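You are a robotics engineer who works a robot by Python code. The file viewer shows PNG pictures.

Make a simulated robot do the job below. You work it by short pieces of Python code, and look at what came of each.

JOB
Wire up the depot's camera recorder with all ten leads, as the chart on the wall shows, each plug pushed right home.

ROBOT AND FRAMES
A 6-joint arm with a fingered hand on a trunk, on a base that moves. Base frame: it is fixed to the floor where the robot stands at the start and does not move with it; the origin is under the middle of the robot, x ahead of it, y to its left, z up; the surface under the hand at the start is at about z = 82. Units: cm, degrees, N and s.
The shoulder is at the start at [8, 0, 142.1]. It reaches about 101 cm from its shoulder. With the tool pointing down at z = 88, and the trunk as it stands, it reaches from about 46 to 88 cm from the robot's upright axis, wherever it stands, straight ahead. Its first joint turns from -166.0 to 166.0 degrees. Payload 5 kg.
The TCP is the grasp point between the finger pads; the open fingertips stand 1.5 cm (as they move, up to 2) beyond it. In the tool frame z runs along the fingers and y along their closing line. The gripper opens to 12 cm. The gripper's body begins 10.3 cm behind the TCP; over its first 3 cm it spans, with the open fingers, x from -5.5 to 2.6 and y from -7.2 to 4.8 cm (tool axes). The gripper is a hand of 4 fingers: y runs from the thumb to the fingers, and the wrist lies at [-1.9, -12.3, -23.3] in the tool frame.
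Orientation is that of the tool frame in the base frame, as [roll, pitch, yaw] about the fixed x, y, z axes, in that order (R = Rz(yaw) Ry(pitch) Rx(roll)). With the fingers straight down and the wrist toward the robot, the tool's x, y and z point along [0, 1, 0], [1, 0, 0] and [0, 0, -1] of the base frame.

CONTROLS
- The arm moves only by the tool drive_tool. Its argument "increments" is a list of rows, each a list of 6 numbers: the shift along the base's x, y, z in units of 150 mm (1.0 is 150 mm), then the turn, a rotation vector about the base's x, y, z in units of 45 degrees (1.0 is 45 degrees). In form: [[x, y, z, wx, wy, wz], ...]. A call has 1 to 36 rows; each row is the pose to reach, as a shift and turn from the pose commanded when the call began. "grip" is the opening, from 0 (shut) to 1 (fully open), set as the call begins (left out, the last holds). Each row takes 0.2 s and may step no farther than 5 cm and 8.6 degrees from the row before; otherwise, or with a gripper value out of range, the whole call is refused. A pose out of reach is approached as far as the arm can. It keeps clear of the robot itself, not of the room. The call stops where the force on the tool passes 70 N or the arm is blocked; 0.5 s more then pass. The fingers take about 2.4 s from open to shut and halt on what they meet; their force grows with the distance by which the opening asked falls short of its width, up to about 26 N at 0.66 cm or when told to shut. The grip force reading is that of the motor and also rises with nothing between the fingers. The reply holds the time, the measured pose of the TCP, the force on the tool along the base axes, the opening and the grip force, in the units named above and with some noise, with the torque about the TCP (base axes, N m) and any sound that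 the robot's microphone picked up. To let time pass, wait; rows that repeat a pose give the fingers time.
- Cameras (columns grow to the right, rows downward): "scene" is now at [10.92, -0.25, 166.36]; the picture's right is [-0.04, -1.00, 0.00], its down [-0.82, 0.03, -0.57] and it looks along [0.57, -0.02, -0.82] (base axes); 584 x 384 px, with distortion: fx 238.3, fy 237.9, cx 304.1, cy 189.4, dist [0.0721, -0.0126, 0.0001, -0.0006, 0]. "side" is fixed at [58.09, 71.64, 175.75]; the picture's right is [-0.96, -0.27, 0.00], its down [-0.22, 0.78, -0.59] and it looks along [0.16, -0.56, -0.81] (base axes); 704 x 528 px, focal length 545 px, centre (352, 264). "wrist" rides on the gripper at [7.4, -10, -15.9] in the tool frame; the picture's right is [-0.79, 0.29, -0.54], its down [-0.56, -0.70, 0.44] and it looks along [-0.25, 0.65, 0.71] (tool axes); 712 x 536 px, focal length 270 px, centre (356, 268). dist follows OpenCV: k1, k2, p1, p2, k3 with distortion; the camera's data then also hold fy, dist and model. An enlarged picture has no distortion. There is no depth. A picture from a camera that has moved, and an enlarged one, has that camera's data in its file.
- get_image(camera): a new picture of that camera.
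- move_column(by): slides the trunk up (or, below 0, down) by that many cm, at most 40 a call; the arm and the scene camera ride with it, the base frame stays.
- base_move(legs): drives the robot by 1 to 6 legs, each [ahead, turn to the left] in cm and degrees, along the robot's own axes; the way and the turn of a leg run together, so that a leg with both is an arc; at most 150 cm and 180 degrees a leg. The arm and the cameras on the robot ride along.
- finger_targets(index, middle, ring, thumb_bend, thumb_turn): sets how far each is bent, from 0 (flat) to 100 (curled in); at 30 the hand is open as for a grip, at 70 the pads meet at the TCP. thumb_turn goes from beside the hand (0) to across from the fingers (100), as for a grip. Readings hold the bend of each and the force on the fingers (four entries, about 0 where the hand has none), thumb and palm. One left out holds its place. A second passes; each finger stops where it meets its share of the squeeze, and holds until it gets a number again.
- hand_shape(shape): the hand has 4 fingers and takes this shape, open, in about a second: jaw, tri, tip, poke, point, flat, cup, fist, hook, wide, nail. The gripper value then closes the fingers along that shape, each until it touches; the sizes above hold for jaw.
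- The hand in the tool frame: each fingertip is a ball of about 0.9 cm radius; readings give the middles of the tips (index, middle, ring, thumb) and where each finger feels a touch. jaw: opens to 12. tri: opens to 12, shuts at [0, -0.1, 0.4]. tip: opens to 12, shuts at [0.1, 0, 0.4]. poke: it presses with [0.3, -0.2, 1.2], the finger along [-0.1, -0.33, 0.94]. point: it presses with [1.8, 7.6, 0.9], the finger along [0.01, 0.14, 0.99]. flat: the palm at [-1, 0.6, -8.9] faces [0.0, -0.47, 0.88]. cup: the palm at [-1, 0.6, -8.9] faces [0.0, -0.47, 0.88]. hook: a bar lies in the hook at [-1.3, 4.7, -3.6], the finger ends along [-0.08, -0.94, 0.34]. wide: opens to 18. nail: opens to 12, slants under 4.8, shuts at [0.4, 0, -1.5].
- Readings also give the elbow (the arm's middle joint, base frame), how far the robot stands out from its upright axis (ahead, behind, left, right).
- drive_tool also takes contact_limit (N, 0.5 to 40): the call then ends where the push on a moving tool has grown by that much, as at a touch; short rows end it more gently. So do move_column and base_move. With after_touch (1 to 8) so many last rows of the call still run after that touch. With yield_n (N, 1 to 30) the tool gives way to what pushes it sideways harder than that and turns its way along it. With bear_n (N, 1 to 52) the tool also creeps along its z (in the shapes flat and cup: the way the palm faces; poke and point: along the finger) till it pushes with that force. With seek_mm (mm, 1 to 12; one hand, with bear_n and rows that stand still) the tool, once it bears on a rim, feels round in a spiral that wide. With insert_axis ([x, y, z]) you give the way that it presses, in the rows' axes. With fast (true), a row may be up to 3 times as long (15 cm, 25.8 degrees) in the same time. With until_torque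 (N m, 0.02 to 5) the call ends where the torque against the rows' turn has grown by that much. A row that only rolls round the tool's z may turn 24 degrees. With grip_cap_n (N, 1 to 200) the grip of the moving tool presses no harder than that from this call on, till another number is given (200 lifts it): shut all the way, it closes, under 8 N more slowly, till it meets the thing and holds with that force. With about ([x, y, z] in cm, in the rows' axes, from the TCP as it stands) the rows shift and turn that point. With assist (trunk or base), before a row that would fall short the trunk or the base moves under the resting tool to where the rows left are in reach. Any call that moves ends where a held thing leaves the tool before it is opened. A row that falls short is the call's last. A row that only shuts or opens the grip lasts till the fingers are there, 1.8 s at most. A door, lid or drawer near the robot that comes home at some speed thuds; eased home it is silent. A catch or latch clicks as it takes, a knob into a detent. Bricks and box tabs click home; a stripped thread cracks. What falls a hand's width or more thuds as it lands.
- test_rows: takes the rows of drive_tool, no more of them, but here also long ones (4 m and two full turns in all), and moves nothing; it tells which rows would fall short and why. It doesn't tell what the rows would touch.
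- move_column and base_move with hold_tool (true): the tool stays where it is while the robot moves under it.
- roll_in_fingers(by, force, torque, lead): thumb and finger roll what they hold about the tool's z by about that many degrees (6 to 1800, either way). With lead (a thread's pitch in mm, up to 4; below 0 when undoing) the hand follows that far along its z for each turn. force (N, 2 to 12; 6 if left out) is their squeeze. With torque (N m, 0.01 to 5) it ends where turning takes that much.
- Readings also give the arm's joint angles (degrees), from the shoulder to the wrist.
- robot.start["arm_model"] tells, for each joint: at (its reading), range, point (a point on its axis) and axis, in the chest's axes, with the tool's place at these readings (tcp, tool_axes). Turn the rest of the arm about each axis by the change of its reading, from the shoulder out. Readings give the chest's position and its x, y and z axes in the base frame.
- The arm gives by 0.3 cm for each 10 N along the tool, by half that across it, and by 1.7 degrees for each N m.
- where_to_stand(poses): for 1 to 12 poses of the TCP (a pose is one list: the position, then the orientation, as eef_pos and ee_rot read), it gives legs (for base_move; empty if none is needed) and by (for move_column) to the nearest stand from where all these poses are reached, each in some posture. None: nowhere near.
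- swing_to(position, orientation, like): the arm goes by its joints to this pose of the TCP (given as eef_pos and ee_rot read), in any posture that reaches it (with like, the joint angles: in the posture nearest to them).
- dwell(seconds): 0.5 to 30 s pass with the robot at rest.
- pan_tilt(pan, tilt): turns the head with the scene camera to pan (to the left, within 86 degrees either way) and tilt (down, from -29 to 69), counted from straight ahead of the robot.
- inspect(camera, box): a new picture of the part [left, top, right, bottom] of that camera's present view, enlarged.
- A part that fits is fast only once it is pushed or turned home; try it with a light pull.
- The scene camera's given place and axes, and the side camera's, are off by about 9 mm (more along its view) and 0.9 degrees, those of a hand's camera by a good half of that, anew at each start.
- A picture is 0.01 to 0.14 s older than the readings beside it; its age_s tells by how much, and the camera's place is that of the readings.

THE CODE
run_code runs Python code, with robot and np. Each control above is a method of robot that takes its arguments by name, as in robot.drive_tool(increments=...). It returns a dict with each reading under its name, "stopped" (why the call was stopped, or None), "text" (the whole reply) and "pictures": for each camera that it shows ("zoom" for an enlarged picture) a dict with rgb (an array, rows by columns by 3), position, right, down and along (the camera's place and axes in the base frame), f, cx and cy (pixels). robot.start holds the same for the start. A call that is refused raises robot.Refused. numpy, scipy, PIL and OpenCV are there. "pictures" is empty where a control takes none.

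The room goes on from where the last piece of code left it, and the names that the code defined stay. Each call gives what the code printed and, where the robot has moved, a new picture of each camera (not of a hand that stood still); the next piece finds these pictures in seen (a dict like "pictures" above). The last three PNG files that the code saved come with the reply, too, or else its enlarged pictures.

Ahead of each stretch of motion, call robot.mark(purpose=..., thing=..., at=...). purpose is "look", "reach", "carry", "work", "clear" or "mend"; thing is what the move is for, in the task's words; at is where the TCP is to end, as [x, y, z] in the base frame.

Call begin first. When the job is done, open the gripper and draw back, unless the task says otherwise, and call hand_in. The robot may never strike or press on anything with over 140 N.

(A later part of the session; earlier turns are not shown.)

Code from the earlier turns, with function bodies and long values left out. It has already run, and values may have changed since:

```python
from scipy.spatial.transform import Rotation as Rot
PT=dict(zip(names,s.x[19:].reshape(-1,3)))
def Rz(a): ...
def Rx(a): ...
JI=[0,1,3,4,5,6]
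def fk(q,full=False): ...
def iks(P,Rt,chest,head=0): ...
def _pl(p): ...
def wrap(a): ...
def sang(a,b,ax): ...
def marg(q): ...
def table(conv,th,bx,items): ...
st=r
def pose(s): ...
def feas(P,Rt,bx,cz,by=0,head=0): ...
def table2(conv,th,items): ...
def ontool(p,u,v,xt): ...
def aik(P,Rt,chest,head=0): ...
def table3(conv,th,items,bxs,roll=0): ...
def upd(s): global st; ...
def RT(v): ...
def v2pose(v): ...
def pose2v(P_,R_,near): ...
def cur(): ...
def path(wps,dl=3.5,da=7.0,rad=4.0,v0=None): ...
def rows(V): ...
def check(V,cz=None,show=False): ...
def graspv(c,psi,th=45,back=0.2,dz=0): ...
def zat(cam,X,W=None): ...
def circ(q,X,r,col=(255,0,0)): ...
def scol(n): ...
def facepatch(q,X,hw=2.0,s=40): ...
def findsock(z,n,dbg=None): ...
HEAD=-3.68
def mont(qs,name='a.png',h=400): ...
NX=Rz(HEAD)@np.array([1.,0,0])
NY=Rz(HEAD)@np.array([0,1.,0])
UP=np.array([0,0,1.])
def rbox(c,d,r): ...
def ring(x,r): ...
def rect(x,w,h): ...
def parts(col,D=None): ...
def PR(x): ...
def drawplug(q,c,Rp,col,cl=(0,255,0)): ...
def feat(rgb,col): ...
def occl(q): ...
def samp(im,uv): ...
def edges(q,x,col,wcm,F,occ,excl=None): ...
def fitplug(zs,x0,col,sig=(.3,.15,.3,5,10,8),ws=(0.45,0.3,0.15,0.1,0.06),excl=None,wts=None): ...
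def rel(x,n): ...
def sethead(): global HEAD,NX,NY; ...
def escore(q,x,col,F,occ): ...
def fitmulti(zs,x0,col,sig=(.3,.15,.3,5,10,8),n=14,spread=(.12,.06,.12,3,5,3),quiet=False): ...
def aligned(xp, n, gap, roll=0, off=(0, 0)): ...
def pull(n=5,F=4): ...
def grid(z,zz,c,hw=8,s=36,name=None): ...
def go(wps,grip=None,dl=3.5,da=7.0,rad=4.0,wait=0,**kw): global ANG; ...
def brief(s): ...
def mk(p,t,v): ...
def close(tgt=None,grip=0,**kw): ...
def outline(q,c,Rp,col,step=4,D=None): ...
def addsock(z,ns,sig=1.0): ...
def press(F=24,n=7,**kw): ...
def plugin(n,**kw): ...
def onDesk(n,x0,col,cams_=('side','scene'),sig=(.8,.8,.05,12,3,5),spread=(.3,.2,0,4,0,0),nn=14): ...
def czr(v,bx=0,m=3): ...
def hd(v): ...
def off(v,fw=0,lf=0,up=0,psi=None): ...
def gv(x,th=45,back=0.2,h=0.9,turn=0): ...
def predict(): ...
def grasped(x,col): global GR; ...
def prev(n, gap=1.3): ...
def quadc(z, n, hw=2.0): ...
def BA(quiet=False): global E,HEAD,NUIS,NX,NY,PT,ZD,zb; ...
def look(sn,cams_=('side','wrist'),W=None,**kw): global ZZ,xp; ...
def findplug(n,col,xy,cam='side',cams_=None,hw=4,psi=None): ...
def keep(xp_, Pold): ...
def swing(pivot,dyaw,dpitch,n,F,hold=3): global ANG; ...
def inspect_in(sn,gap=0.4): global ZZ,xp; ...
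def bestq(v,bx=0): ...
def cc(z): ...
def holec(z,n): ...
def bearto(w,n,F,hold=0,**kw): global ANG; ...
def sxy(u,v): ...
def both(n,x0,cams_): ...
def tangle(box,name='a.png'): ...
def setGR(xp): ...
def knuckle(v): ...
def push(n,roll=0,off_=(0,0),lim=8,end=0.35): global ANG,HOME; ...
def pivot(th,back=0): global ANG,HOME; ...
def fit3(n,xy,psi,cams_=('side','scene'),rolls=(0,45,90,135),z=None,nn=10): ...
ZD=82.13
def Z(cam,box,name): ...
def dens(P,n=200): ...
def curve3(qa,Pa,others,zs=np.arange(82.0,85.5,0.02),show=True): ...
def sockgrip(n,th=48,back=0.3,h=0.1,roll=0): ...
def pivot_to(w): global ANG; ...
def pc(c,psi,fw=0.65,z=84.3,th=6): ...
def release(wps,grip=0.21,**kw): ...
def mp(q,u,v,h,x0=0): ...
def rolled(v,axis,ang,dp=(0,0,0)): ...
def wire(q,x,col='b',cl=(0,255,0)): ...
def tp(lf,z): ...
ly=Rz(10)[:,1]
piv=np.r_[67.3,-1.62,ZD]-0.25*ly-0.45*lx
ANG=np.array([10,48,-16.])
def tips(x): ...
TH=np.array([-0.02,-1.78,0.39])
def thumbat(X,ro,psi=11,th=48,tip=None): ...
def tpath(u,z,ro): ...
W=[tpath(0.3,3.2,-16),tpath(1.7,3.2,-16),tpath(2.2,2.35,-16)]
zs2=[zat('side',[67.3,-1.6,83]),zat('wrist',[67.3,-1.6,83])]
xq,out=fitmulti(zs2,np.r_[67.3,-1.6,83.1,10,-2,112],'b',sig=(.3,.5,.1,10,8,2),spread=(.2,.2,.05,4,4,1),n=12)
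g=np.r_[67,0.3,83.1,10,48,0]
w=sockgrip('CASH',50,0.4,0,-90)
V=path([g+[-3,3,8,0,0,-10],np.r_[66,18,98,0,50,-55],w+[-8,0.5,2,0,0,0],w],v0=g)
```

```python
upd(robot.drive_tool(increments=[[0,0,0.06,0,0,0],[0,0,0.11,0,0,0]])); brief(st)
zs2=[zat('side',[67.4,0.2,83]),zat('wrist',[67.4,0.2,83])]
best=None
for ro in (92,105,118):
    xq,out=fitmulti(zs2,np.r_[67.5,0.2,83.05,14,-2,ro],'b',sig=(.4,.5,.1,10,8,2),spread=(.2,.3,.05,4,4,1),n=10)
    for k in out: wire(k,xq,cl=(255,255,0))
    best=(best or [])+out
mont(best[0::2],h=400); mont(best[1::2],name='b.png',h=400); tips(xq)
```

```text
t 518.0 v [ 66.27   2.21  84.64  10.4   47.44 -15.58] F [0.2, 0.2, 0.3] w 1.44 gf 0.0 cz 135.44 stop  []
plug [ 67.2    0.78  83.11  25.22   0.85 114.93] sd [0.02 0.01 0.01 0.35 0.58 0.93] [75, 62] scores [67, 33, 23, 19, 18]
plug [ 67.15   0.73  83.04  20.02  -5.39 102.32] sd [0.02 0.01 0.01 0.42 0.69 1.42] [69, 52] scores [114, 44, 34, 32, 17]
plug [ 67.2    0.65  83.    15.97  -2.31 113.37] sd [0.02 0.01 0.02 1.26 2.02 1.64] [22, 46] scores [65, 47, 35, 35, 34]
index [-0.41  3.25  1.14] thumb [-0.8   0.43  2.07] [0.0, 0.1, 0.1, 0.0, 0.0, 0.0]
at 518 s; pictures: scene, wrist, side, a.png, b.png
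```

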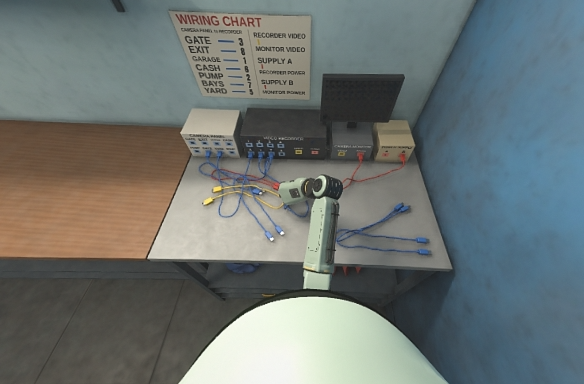

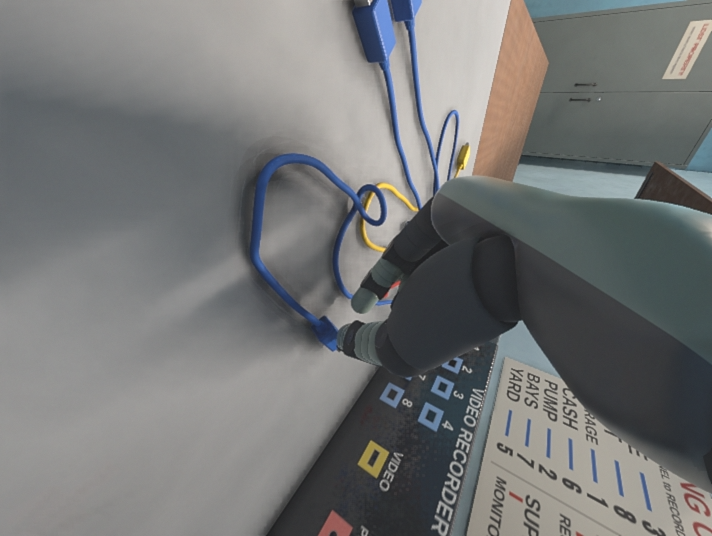

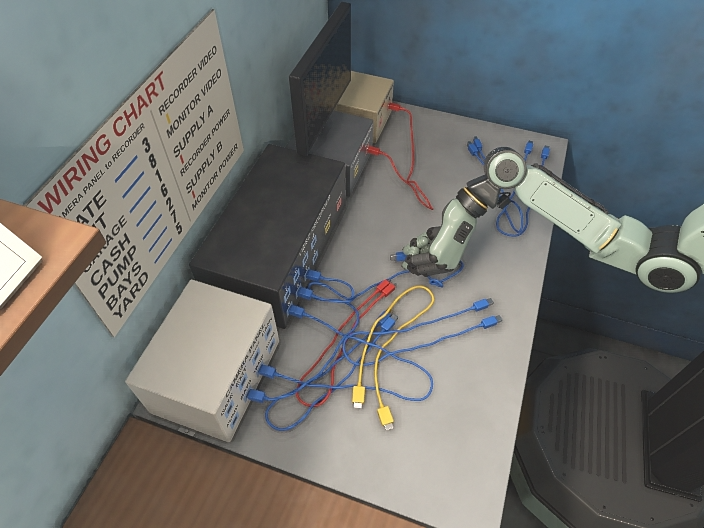

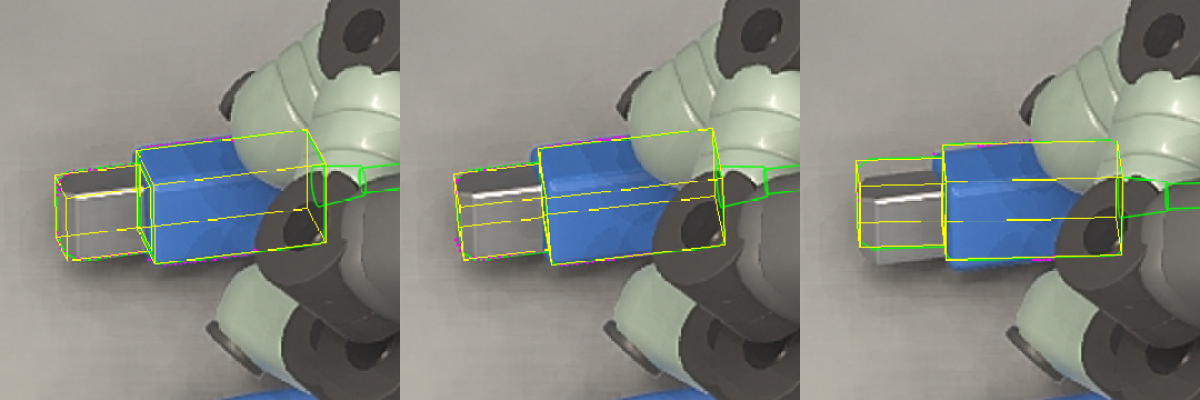

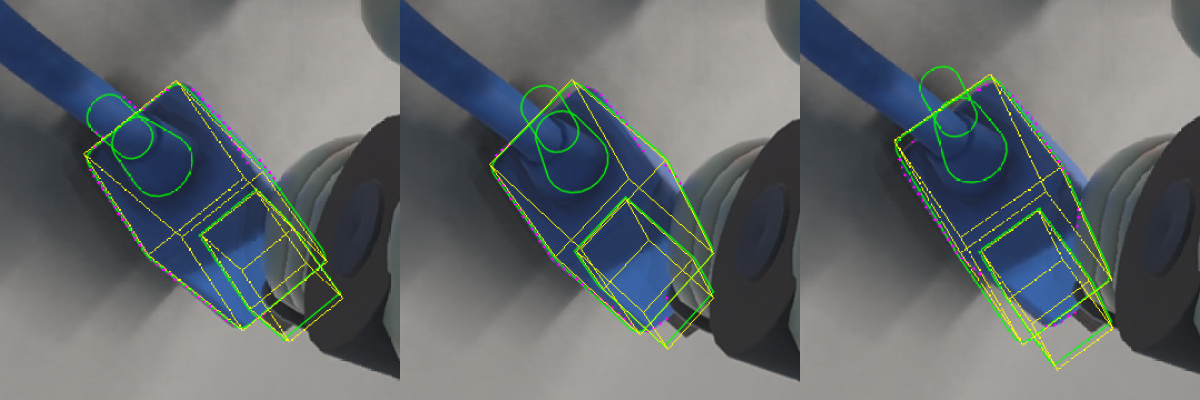

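```python
PS=21.; lx=Rz(PS)[:,0]; ly=Rz(PS)[:,1]
piv=np.r_[67.25,0.75,ZD]-0.27*ly-0.35*lx
def tpath(u,z,ro): return thumbat(piv+u*ly+z*UP,ro,psi=PS)
print(czr(tpath(-2.4,1.2,0)))
mk('reach','blue lead from 6, free plug',tpath(-2.4,1.2,0))
go([tpath(0.7,3.4,-15),tpath(2.0,3.3,-14),tpath(2.1,2.33,-13)],dl=1.0,rad=0.4,contact_limit=5)
if not st['stopped']:
    go([tpath(-0.4,2.3,-13),tpath(-1.55,2.22,-13)],dl=0.5,rad=0.3,contact_limit=7)
c0=piv-0.75*ly+0.35*lx+0.65*UP
zs2=[zat('side',c0),zat('wrist',c0)]
xq,out=fitmulti(zs2,np.r_[c0,PS,0,178],'b',sig=(.5,.5,.1,10,8,8),spread=(.2,.3,.05,4,4,5),n=16)
for k in out: wire(k,xq,cl=(255,255,0))
mont(out,h=400); tips(xq)
```

```text
(130, 151)
rows 6 margin 25.4 elbow z 96 max dq 4.0 end [  12.   13.   96.   45.  -88. -137.]
t 519.8 v [ 65.83   4.03  83.98  21.17  47.98 -12.91] F [-0.1, -0.4, -0.3] w 1.49 gf 0.1 cz 135.45 stop  []
rows 10 margin 25.0 elbow z 97 max dq 1.0 end [  15.   16.   92.   47.  -90. -141.]
t 522.2 v [ 66.79   0.43  83.79  21.17  47.98 -12.91] F [-0.6, -0.1, -0.6] w 1.49 gf 0.2 cz 135.45 stop  []
plug [ 67.69  -0.38  82.66  23.17  -0.86 180.23] sd [0.01 0.01 0.01 0.35 0.52 1.7 ] [91, 57] scores [137, 137, 137, 136, 136]
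index [-0.54  2.63  0.7 ] thumb [-0.58 -0.7   1.66] [0.1, 0.1, 0.0, 0.1, 0.1, 0.0]
at 522 s; pictures: scene, wrist, side, a.png
```

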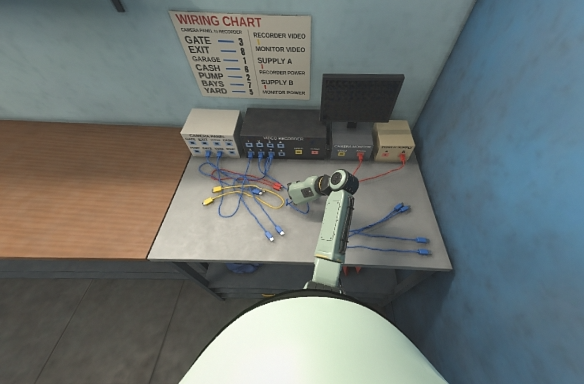

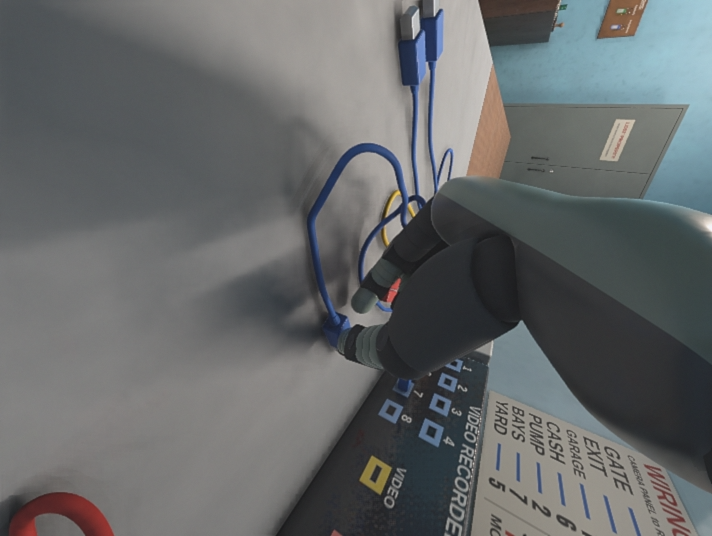

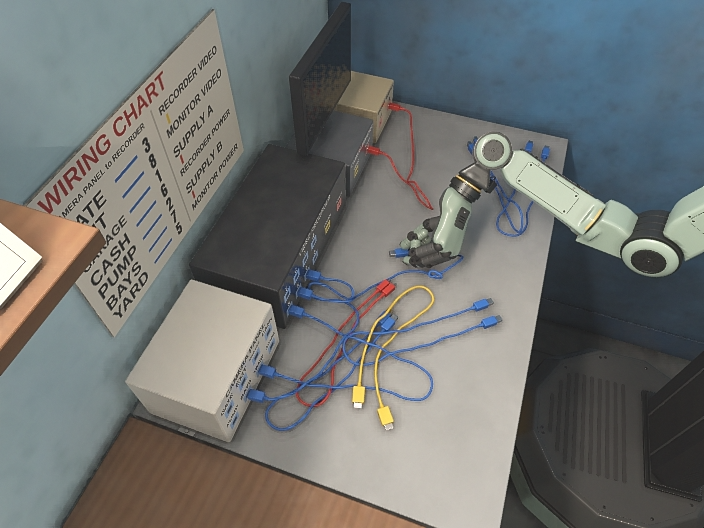

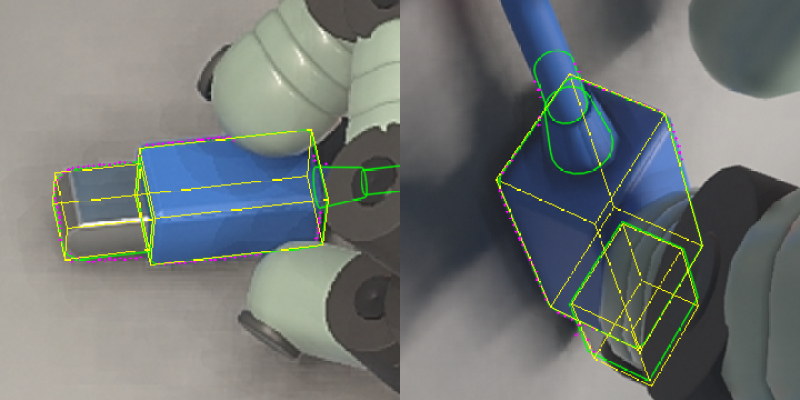

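```python
P_,R_=pose(st); tt=P_+R_@np.array(st['fingertips'][3]); TH=np.array(st['fingertips'][3])
PS=22.; lx=Rz(PS)[:,0]; ly=Rz(PS)[:,1]
piv=tt+0.8*ly-1.54*UP+0.05*lx   # on the plug's axis
W=[tpath(-1.35,1.36,-12.5),tpath(-1.6,1.04,-8),tpath(-1.69,0.65,-2),tpath(-1.7,0.45,0.5)]
go(W,dl=0.5,da=3.5,rad=0.15,contact_limit=6)
if not st['stopped']: close()
c0=piv+0.5*lx
zs2=[zat('side',c0),zat('wrist',c0)]
xq,out=fitmulti(zs2,np.r_[c0,PS,0,0],'b',sig=(.5,.5,.1,10,8,8),spread=(.2,.3,.05,4,4,5),n=16)
for k in out: wire(k,xq,cl=(255,255,0))
mont(out,h=400); tips(xq)
```

```text
rows 7 margin 21.8 elbow z 97 max dq 3.0 end [  20.   20.   80.   58.  -93. -142.]
t 524.1 v [67.07 -0.46 83.77 21.51 48.4  -3.19] F [0.3, -0.9, 4.9] w 1.55 gf 0.1 cz 135.45 stop stopped in row 7: the force on the tool changed by as much as was asked; the commanded pose now lies on the ro []
plug [67.8  -0.66 83.17 23.12  0.54 28.66] sd [0.01 0.02 0.02 0.75 0.96 0.93] [102, 34] scores [114, 101, 87, 80, 78]
index [-0.64  2.04  0.44] thumb [-0.62 -1.43  0.82] [0.0, 0.0, 0.0, 0.1, 3.8, 0.0]
at 524 s; pictures: scene, wrist, side, a.png
```

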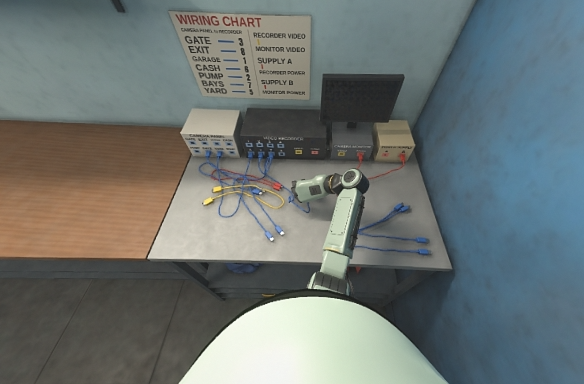

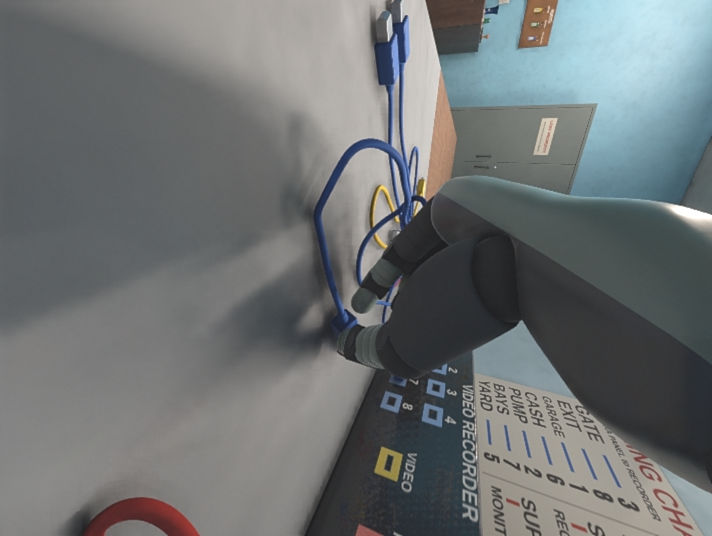

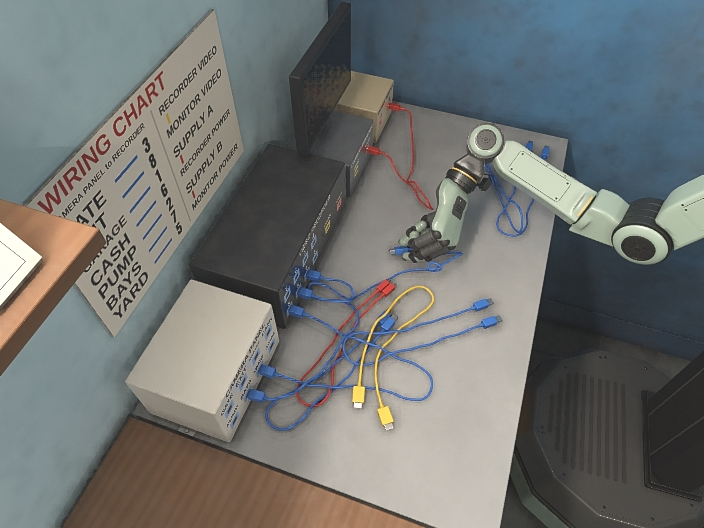

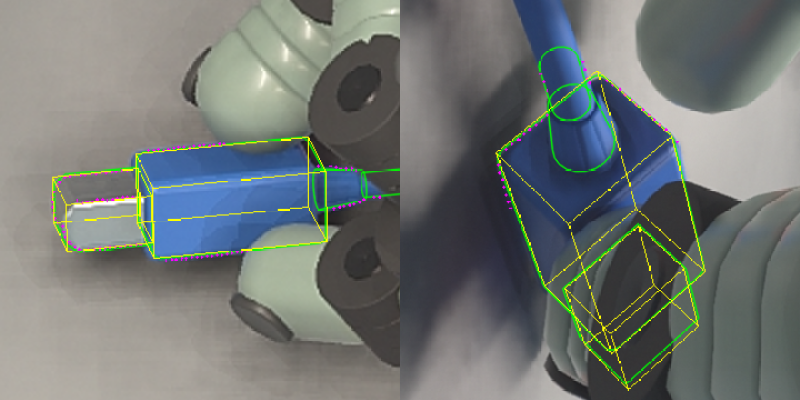

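```python
v=cur(); w1=off(v,lf=-0.3,up=0.15,fw=0.1); w2=off(v,lf=-0.35,up=-0.2,fw=0.1); w3=off(v,lf=-0.3,up=-0.55,fw=0.1); w2[5]=-1; w3[5]=1
go([w1,w2,w3],dl=0.4,da=3.5,rad=0.1,contact_limit=9)
c0=np.r_[xq[:2],82.8]
zs2=[zat('side',c0),zat('wrist',c0)]
xq,out=fitmulti(zs2,np.r_[c0,PS,0,0],'b',sig=(.5,.5,.15,10,8,15),spread=(.2,.3,.05,4,4,10),n=16)
for k in out: wire(k,xq,cl=(255,255,0))
mont(out,h=400); tips(xq)
```

```text
rows 5 margin 22.0 elbow z 98 max dq 2.0 end [  21.   20.   79.   59.  -93. -142.]
t 526.0 v [67.37 -0.72 83.08 21.44 48.1   0.67] F [0.2, 0.0, 3.1] w 1.47 gf 0.1 cz 135.45 stop  []
plug [ 67.85  -0.71  82.84  13.9   -4.61 -21.  ] sd [0.01 0.01 0.02 0.57 0.68 1.02] [94, 30] scores [134, 126, 126, 125, 125]
index [-0.69  1.75  0.18] thumb [-0.41 -1.49  0.25] [0.2, 0.0, 0.0, 0.0, 2.6, 0.0]
at 526 s; pictures: scene, wrist, side, a.png
```

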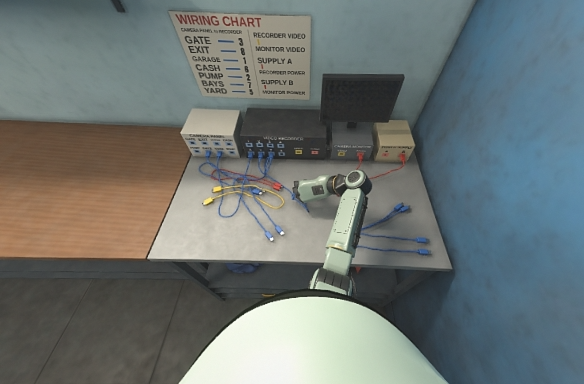

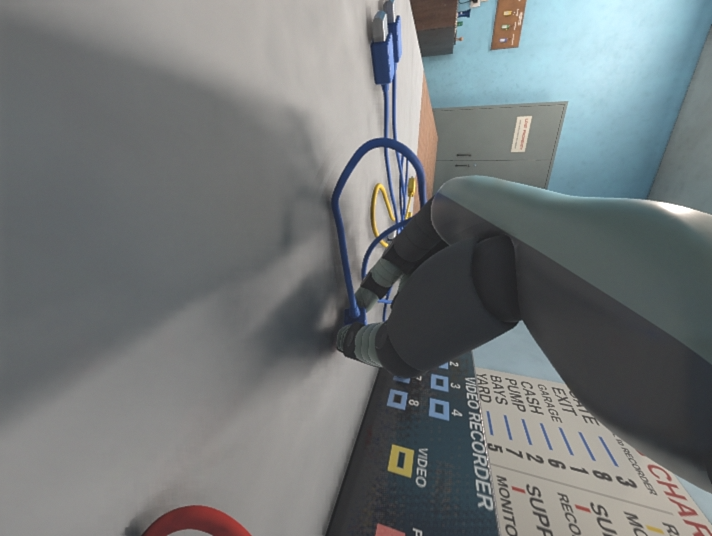

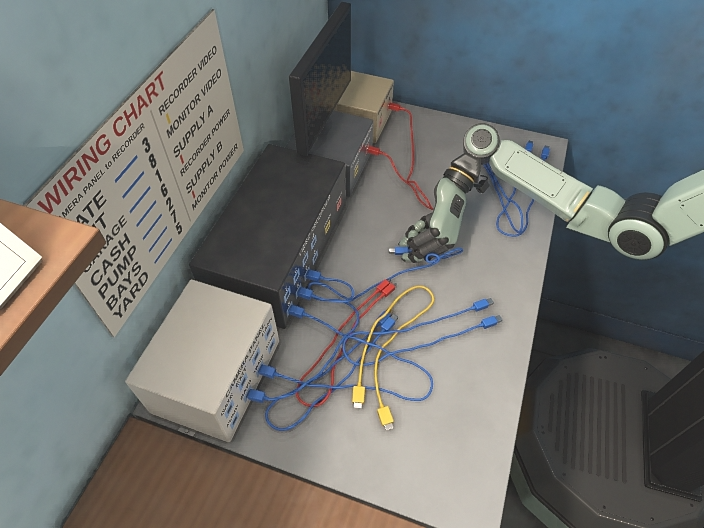

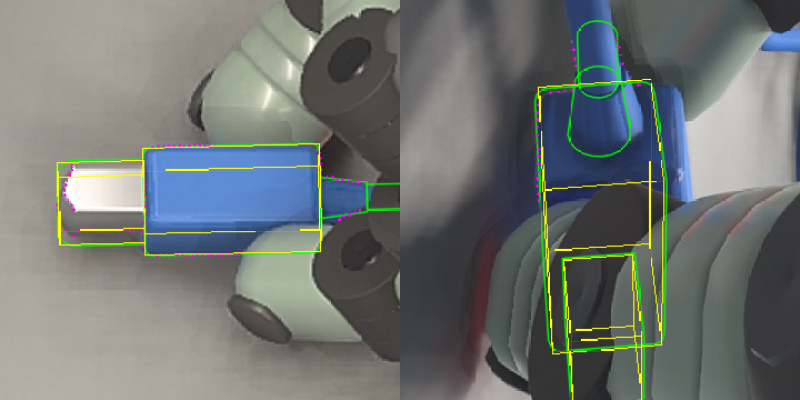

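```python
v=cur(); w=off(v,lf=0.8,up=0.12,psi=18); w[5]=0; w[3]=19
go([w],grip=0.2,dl=0.5,wait=1)
c0=np.r_[xq[:2]+1.1*ly[:2],82.8]
zs2=[zat('side',c0),zat('wrist',c0)]
xq,out=fitmulti(zs2,np.r_[c0,17,0,0],'b',sig=(.5,.5,.15,10,8,15),spread=(.2,.3,.05,4,4,10),n=16)
for k in out: wire(k,xq,cl=(255,255,0))
mont(out,h=400); tips(xq)
```

```text
rows 5 margin 22.2 elbow z 98 max dq 1.0 end [  19.   18.   83.   57.  -91. -139.]
t 527.5 v [67.1   0.12 83.14 19.25 48.4   0.4 ] F [0.2, 0.1, 0.4] w 2.53 gf 0.1 cz 135.45 stop  []
plug [67.92 -0.12 82.88 11.81 -3.34  8.32] sd [0.01 0.02 0.02 0.61 0.81 1.8 ] [136, 35] scores [176, 144, 102, 102, 101]
index [-0.97  2.42  0.19] thumb [-0.56 -1.86  0.31] [0.1, 0.0, 0.0, 0.0, 0.1, 0.0]
at 528 s; pictures: scene, wrist, side, a.png
```

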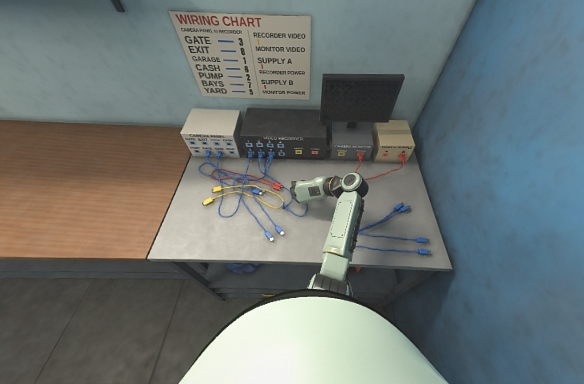

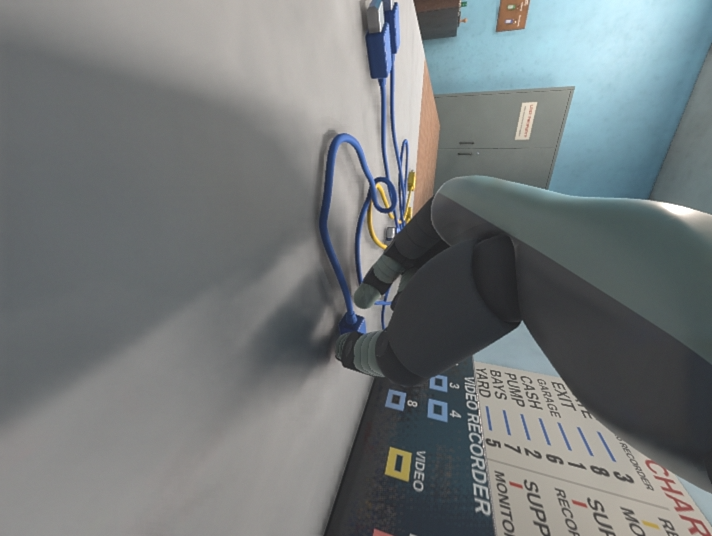

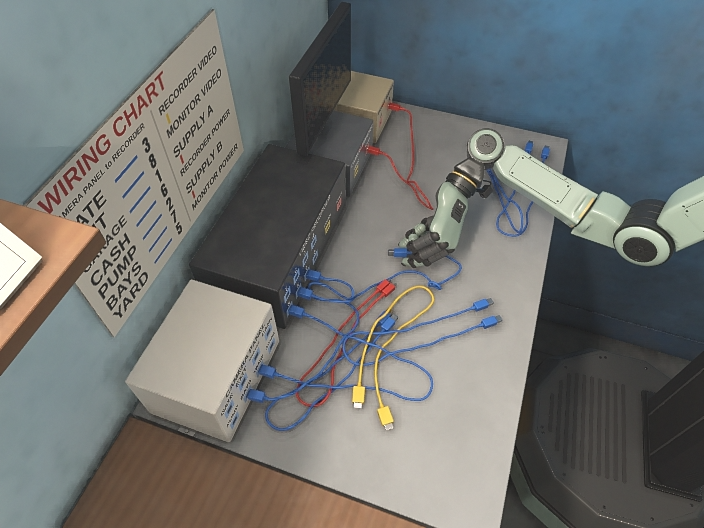

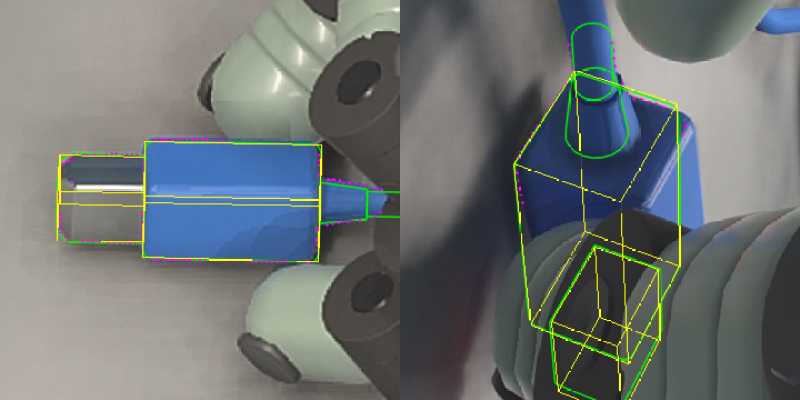

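```python
for th in (56,58,60,62):
    print(th,'grasp',czr(np.r_[67.5,-0.2,83.15,13,th,0]),[ (ro,czr(sockgrip('CASH',th,0.5,0,ro))) for ro in (-80,-90,-98)], czr(sockgrip('CASH',th,0.5,0,-90)+[-8,0.5,2,0,0,0]))
for th,cz in ((60,116),(60,110),(62,118)):
    Q=aik(*v2pose(sockgrip('CASH',th,0.5,0,-90)),np.array([0,0,cz])); print(th,cz,np.round(Q[0]),marg(Q[0]),(fk(Q[0],True)[2][2]+[0,0,cz]).round(1))
print([(j['range']) for j in robot.start['arm_model']['joints']] if 'joints' in robot.start['arm_model'] else robot.start['arm_model'].keys())
```

```text
56 grasp (125, 150) [(-80, (106, 124)), (-90, (106, 114)), (-98, None)] (112, 135)
58 grasp (123, 156) [(-80, (106, 127)), (-90, (106, 119)), (-98, (106, 111))] (114, 137)
60 grasp (121, 155) [(-80, (106, 129)), (-90, (106, 122)), (-98, (106, 116))] (115, 139)
62 grasp (120, 155) [(-80, (108, 131)), (-90, (106, 125)), (-98, (106, 119))] (117, 140)
60 116 [ -38.   64.   34.  -50.  -81. -108.] 32.44494511920692 [ 38.2  23.5 101.7]
60 110 [ -38.   66.   40.  -49.  -86. -114.] 29.20040556473468 [38.6 23.8 97. ]
62 118 [ -38.   61.   37.  -50.  -79. -109.] 35.439310965276235 [ 37.6  22.9 101.7]
dict_keys(['at', 'range', 'point', 'axis', 'slides', 'tcp', 'tool_axes'])
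at 528 s; pictures: none, as the robot has not moved
```

```python
g=np.r_[np.array([67.92,0.05])-0.5*Rz(14)[:2,0],83.2,14,60,-4]
mk('reach','blue lead from 6, free plug',g)
go([g],da=5,contact_limit=4); close()
c0=np.r_[67.92,0.05,82.95]
zs2=[zat('side',c0),zat('wrist',c0)]
xq,out=fitmulti(zs2,np.r_[c0,14,0,88],'b',sig=(.4,.3,.15,6,8,6),spread=(.2,.2,.05,4,4,4),n=16)
for k in out: wire(k,xq,cl=(255,255,0))
mont(out,h=400); tips(xq)
```

```text
rows 5 margin 23.1 elbow z 96 max dq 3.0 end [  20.   11.   88.   61.  -79. -149.]
t 528.9 v [67.3  -0.09 83.31 13.84 59.52 -3.82] F [-0.3, -0.1, -0.3] w 2.53 gf 0.0 cz 135.45 stop  []
t 530.4 v [67.31 -0.09 83.28 13.81 59.5  -3.72] F [0.5, -0.4, 0.4] w 0.93 gf 26.0 cz 135.45 stop  ['mean force: [-0.02, 0.03, 0.16]']
[24.5, 0.0, 0.0, 0.1, 24.4, 0.1] [0.24, 1.17, 0.46] [-0.35, -1.38, 0.25]
plug [67.81 -0.11 82.97 19.68 -1.1  76.56] sd [0.02 0.03 0.03 1.19 1.51 1.15] [76, 34] scores [116, 110, 110, 109, 109]
index [-0.43  1.35  0.08] thumb [-0.57 -1.16  0.86] [24.5, 0.0, 0.0, 0.1, 24.4, 0.1]
at 530 s; pictures: scene, wrist, side, a.png
```

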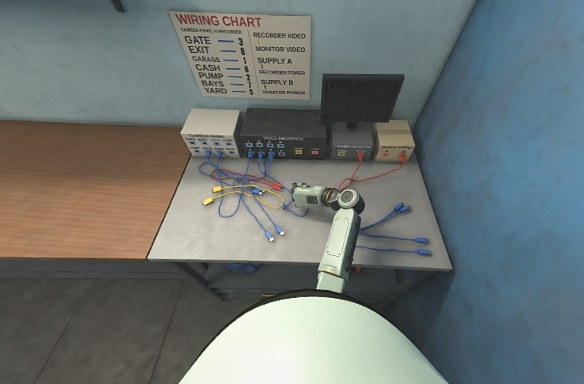

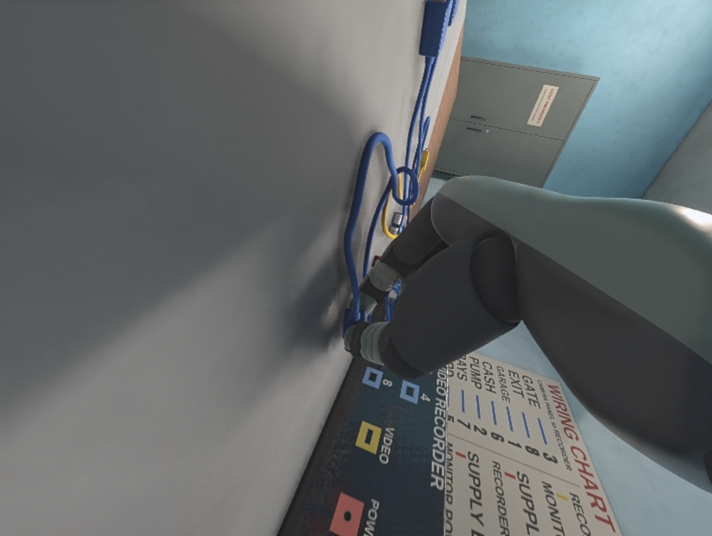

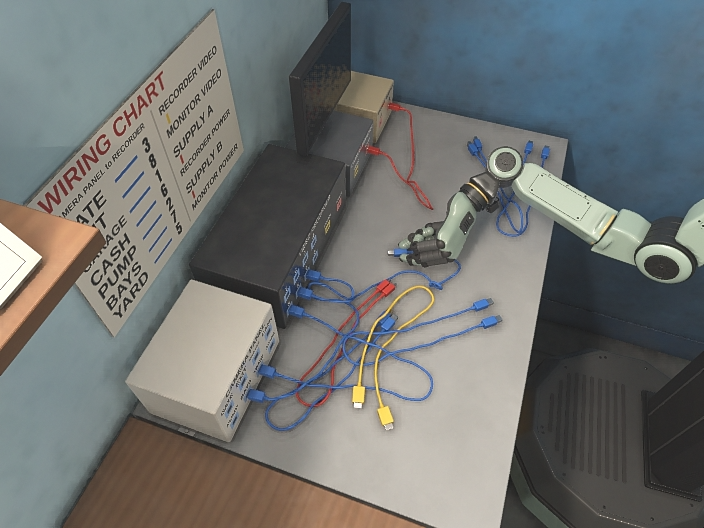

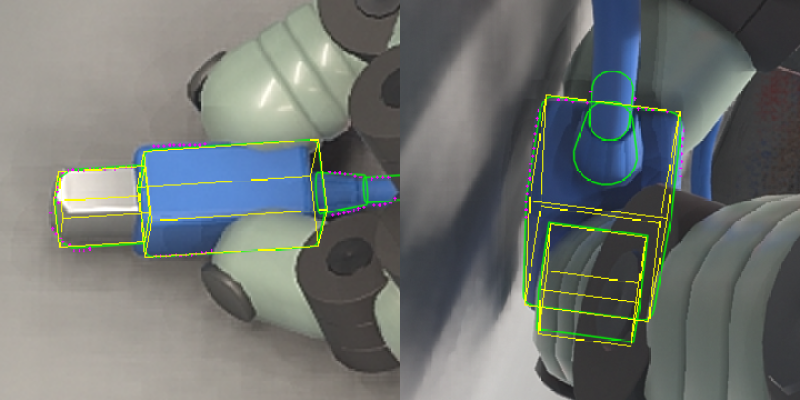

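```python
xq[5]=75; xq[3]=18.5
Pold=pose(st); ANG0=ANG.copy(); ANG=np.array([-8,60,-78.]); a=aligned(xq,'CASH',7.0); ANG=ANG0; print(a, czr(a), czr(a+np.r_[7*NX,0,0,0]))
v=cur(); hi=a+[0,0,14.5,0,0,0]
mk('carry','blue lead 6 to CASH',a)
go([v+[-1.5,1,7,-3,0,-8],np.r_[64,14,102,0,60,-45],hi],rad=5)
upd(robot.move_column(by=-13.5)); brief(st); xk=keep(xq,Pold); print(xk)
ZZ=[zat('scene',xk[:3]+1.0*NX),zat('wrist',xk[:3]+0.6*NX),zat('side',xk[:3]+1.5*NX)]
xp,out=fitmulti(ZZ[:2],xk,'b',sig=(.3,.2,.25,5,5,5),n=20); rel(xp,'CASH')
for k in out: wire(k,xp,cl=(255,255,0))
mont(out+[cc(ZZ[2])],h=400)
```

```text
[ 76.895  30.457  90.497 -26.516  82.69  -77.702] (118, 140) (109, 129)
rows 16 margin 22.2 elbow z 95 max dq 12.0 end [ -41.   46.   64.  -47.  -85. -105.]
t 534.1 v [ 77.01  30.56 104.89 -27.62  84.06 -77.63] F [0.1, 0.7, 0.1] w 0.85 gf 25.5 cz 135.45 stop  []
t 536.4 v [ 77.01  30.64  91.52 -25.74  82.12 -77.78] F [0.5, -1.2, 0.1] w 0.85 gf 26.1 cz 121.91 stop  []
[77.465 30.27  91.614 -3.437 -0.143 -0.029]
plug [77.7  30.18 91.34 -4.16  4.98 15.59] sd [0.04 0.01 0.03 0.42 0.55 1.3 ] [68, 49] scores [109, 108, 108, 107, 107]
CASH tip rel [-5.29  0.09  1.  ] body front rel [-6.66  0.1   0.88] ang [-0.5  5.  15.6]
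at 536 s; pictures: scene, wrist, side, a.png
```

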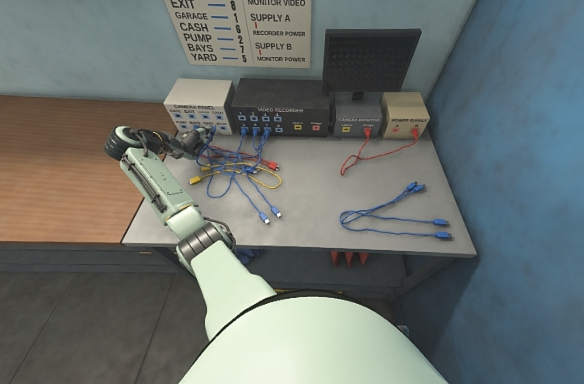

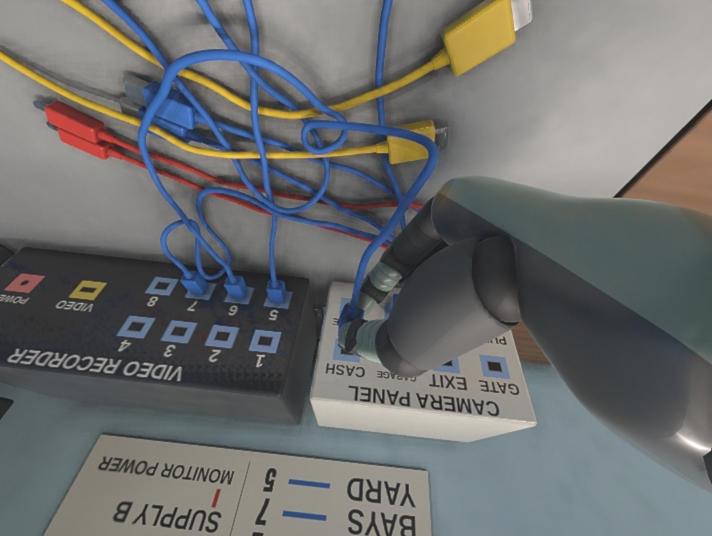

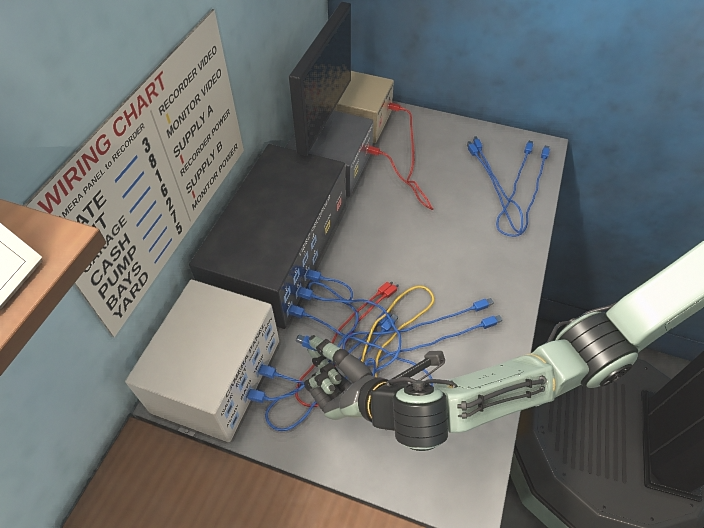

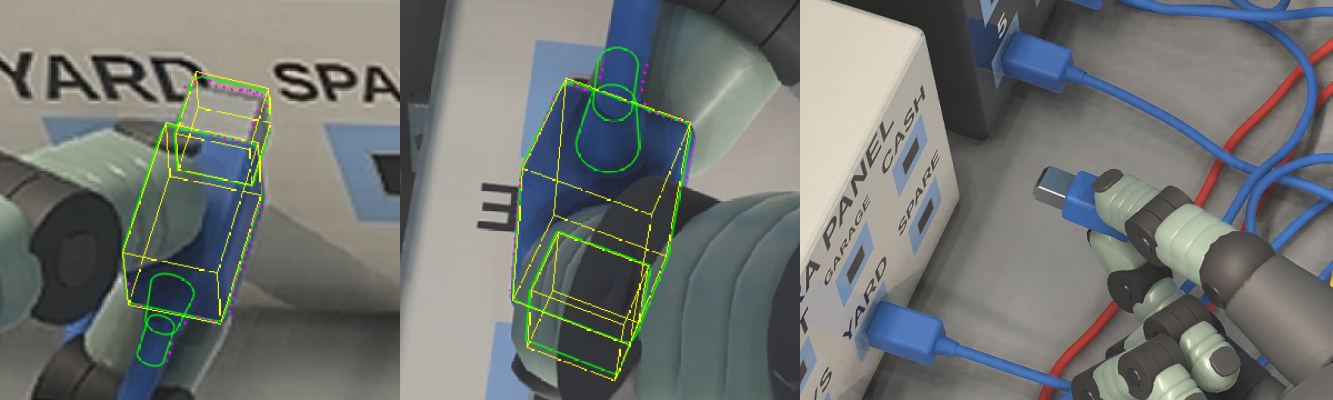

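```python
xp,out=fitmulti(ZZ,np.r_[77.6,30.2,91.45,-4,2,12],'b',sig=(.3,.2,.25,5,5,6),n=24); rel(xp,'CASH')
for k in out: wire(k,xp,cl=(255,255,0))
mont(out,h=400); print(st['fingertips'],st['finger forces'])
def alignP(xp,n,gap,roll=0,off_=(0,0)):
    P_,R_=pose(st); c,Rp=PR(xp); cd=PT[n]-(1.4+gap)*NX+off_[0]*NY+off_[1]*UP; dR=Rz(HEAD)@Rx(roll)@Rp.T
    return cd+dR@(P_-c),dR@R_
def lerpP(A,B,k):
    rv=Rot.from_matrix(B[1]@A[1].T).as_rotvec()
    return [(A[0]+(B[0]-A[0])*t,Rot.from_rotvec(rv*t).as_matrix()@A[1]) for t in np.linspace(0,1,k+1)[1:]]
def rowsP(L):
    P0,R0=pose(st); return [list((P_-P0)/15)+list(np.degrees(Rot.from_matrix(R_@R0.T).as_rotvec())/45) for P_,R_ in L]
def checkP(L,cz=None):
    ch=np.array(st['chest position'],float)
    if cz: ch[2]=cz
    q0=np.array(st['joint angles'])[JI]; m=99
    for P_,R_ in L:
        Q=aik(P_,R_,ch)
        if not Q: print('unreachable',P_); return False
        q0=min(Q,key=lambda q:np.abs(q-q0).sum()); m=min(m,marg(q0))
    print('margin %.1f'%m,'end',q0.round(),'elbow',(fk(q0,True)[2][2]+ch).round(1)); return m>1
for cz in (122,118,115): checkP([alignP(xp,'CASH',-0.5)],cz); checkP([alignP(xp,'CASH',6)],cz)
```

```text
plug [77.46 30.13 91.53 -6.66  5.7  10.6 ] sd [0.01 0.01 0.01 0.25 0.47 0.83] [75, 49, 112] scores [201, 201, 201, 201, 201]
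CASH tip rel [-5.54 -0.1   1.22] body front rel [-6.91 -0.02  1.08] ang [-3.   5.7 10.6]
[[0.24, 1.17, 0.46], [-1.07, -0.33, -6.91], [-3.31, -0.56, -7.8], [0.09, -1.43, 0.28]] [23.5, 0.0, 0.0, 0.0, 23.4, 0.0]
margin 22.8 end [ -37.   64.   25.  -49.  -73. -103.] elbow [ 38.5  23.3 107.9]
margin 29.1 end [ -41.   50.   54.  -48.  -86. -112.] elbow [33.4 22.1 98.8]
margin 31.8 end [ -37.   63.   34.  -48.  -78. -109.] elbow [ 38.3  23.2 103.2]
margin 25.5 end [ -41.   52.   58.  -48.  -89. -116.] elbow [33.9 22.5 95.7]
margin 33.7 end [ -37.   64.   38.  -47.  -81. -113.] elbow [ 38.4  23.2 100.6]
margin 23.1 end [ -41.   53.   60.  -48.  -92. -119.] elbow [34.3 22.9 93.6]
at 536 s; pictures: a.png
```

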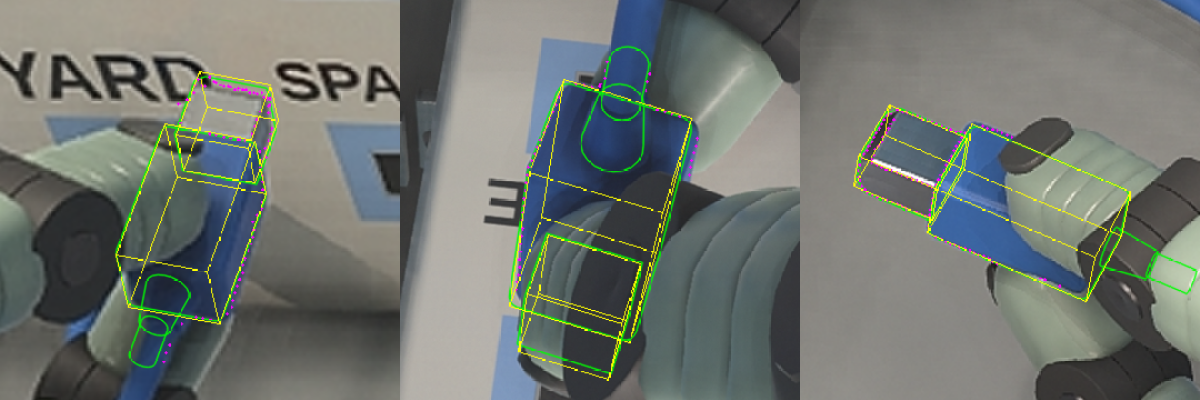

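```python
Pold=pose(st); upd(robot.move_column(by=-1.2)); xk=keep(xp,Pold); Pold=pose(st)
L=lerpP(pose(st),alignP(xk,'CASH',2.3),5); assert checkP(L)
upd(robot.drive_tool(increments=rowsP(L),contact_limit=6)); brief(st); xk=keep(xk,Pold)
ZZ=[zat('scene',xk[:3]+1.0*NX),zat('wrist',xk[:3]+0.6*NX),zat('side',xk[:3]+1.5*NX)]
xp,out=fitmulti(ZZ,xk,'b',sig=(.3,.2,.25,5,5,6),n=20); rel(xp,'CASH')
for k in out: wire(k,xp,cl=(255,255,0)); circ(k,PT['CASH'],0.05,(0,255,0))
mont(out,h=400)
qq=[cc(zat(c,PT['CASH'])) for c in ('scene','side')]
for q in qq: circ(q,PT['CASH'],0.08,(255,0,0)); circ(q,PT['SPARE'],0.08,(255,0,0))
mont(qq,name='b.png',h=500)
```

```text
margin 30.9 end [ -39.   56.   44.  -48.  -81. -110.] elbow [ 36.1  22.7 101.5]
t 539.5 v [ 81.53  30.32  90.45  58.52  -0.02 -88.4 ] F [0.1, -1.0, 0.3] w 0.85 gf 26.0 cz 120.8 stop  []
plug [82.12 29.94 90.38 -3.29  0.14 -4.62] sd [0.01 0.01 0.01 0.22 0.4  0.8 ] [63, 45, 100] scores [194, 194, 194, 194, 194]
CASH tip rel [-0.86  0.17 -0.21] body front rel [-2.24  0.16 -0.21] ang [ 0.4  0.1 -4.6]
at 539 s; pictures: scene, wrist, side, a.png, b.png
```

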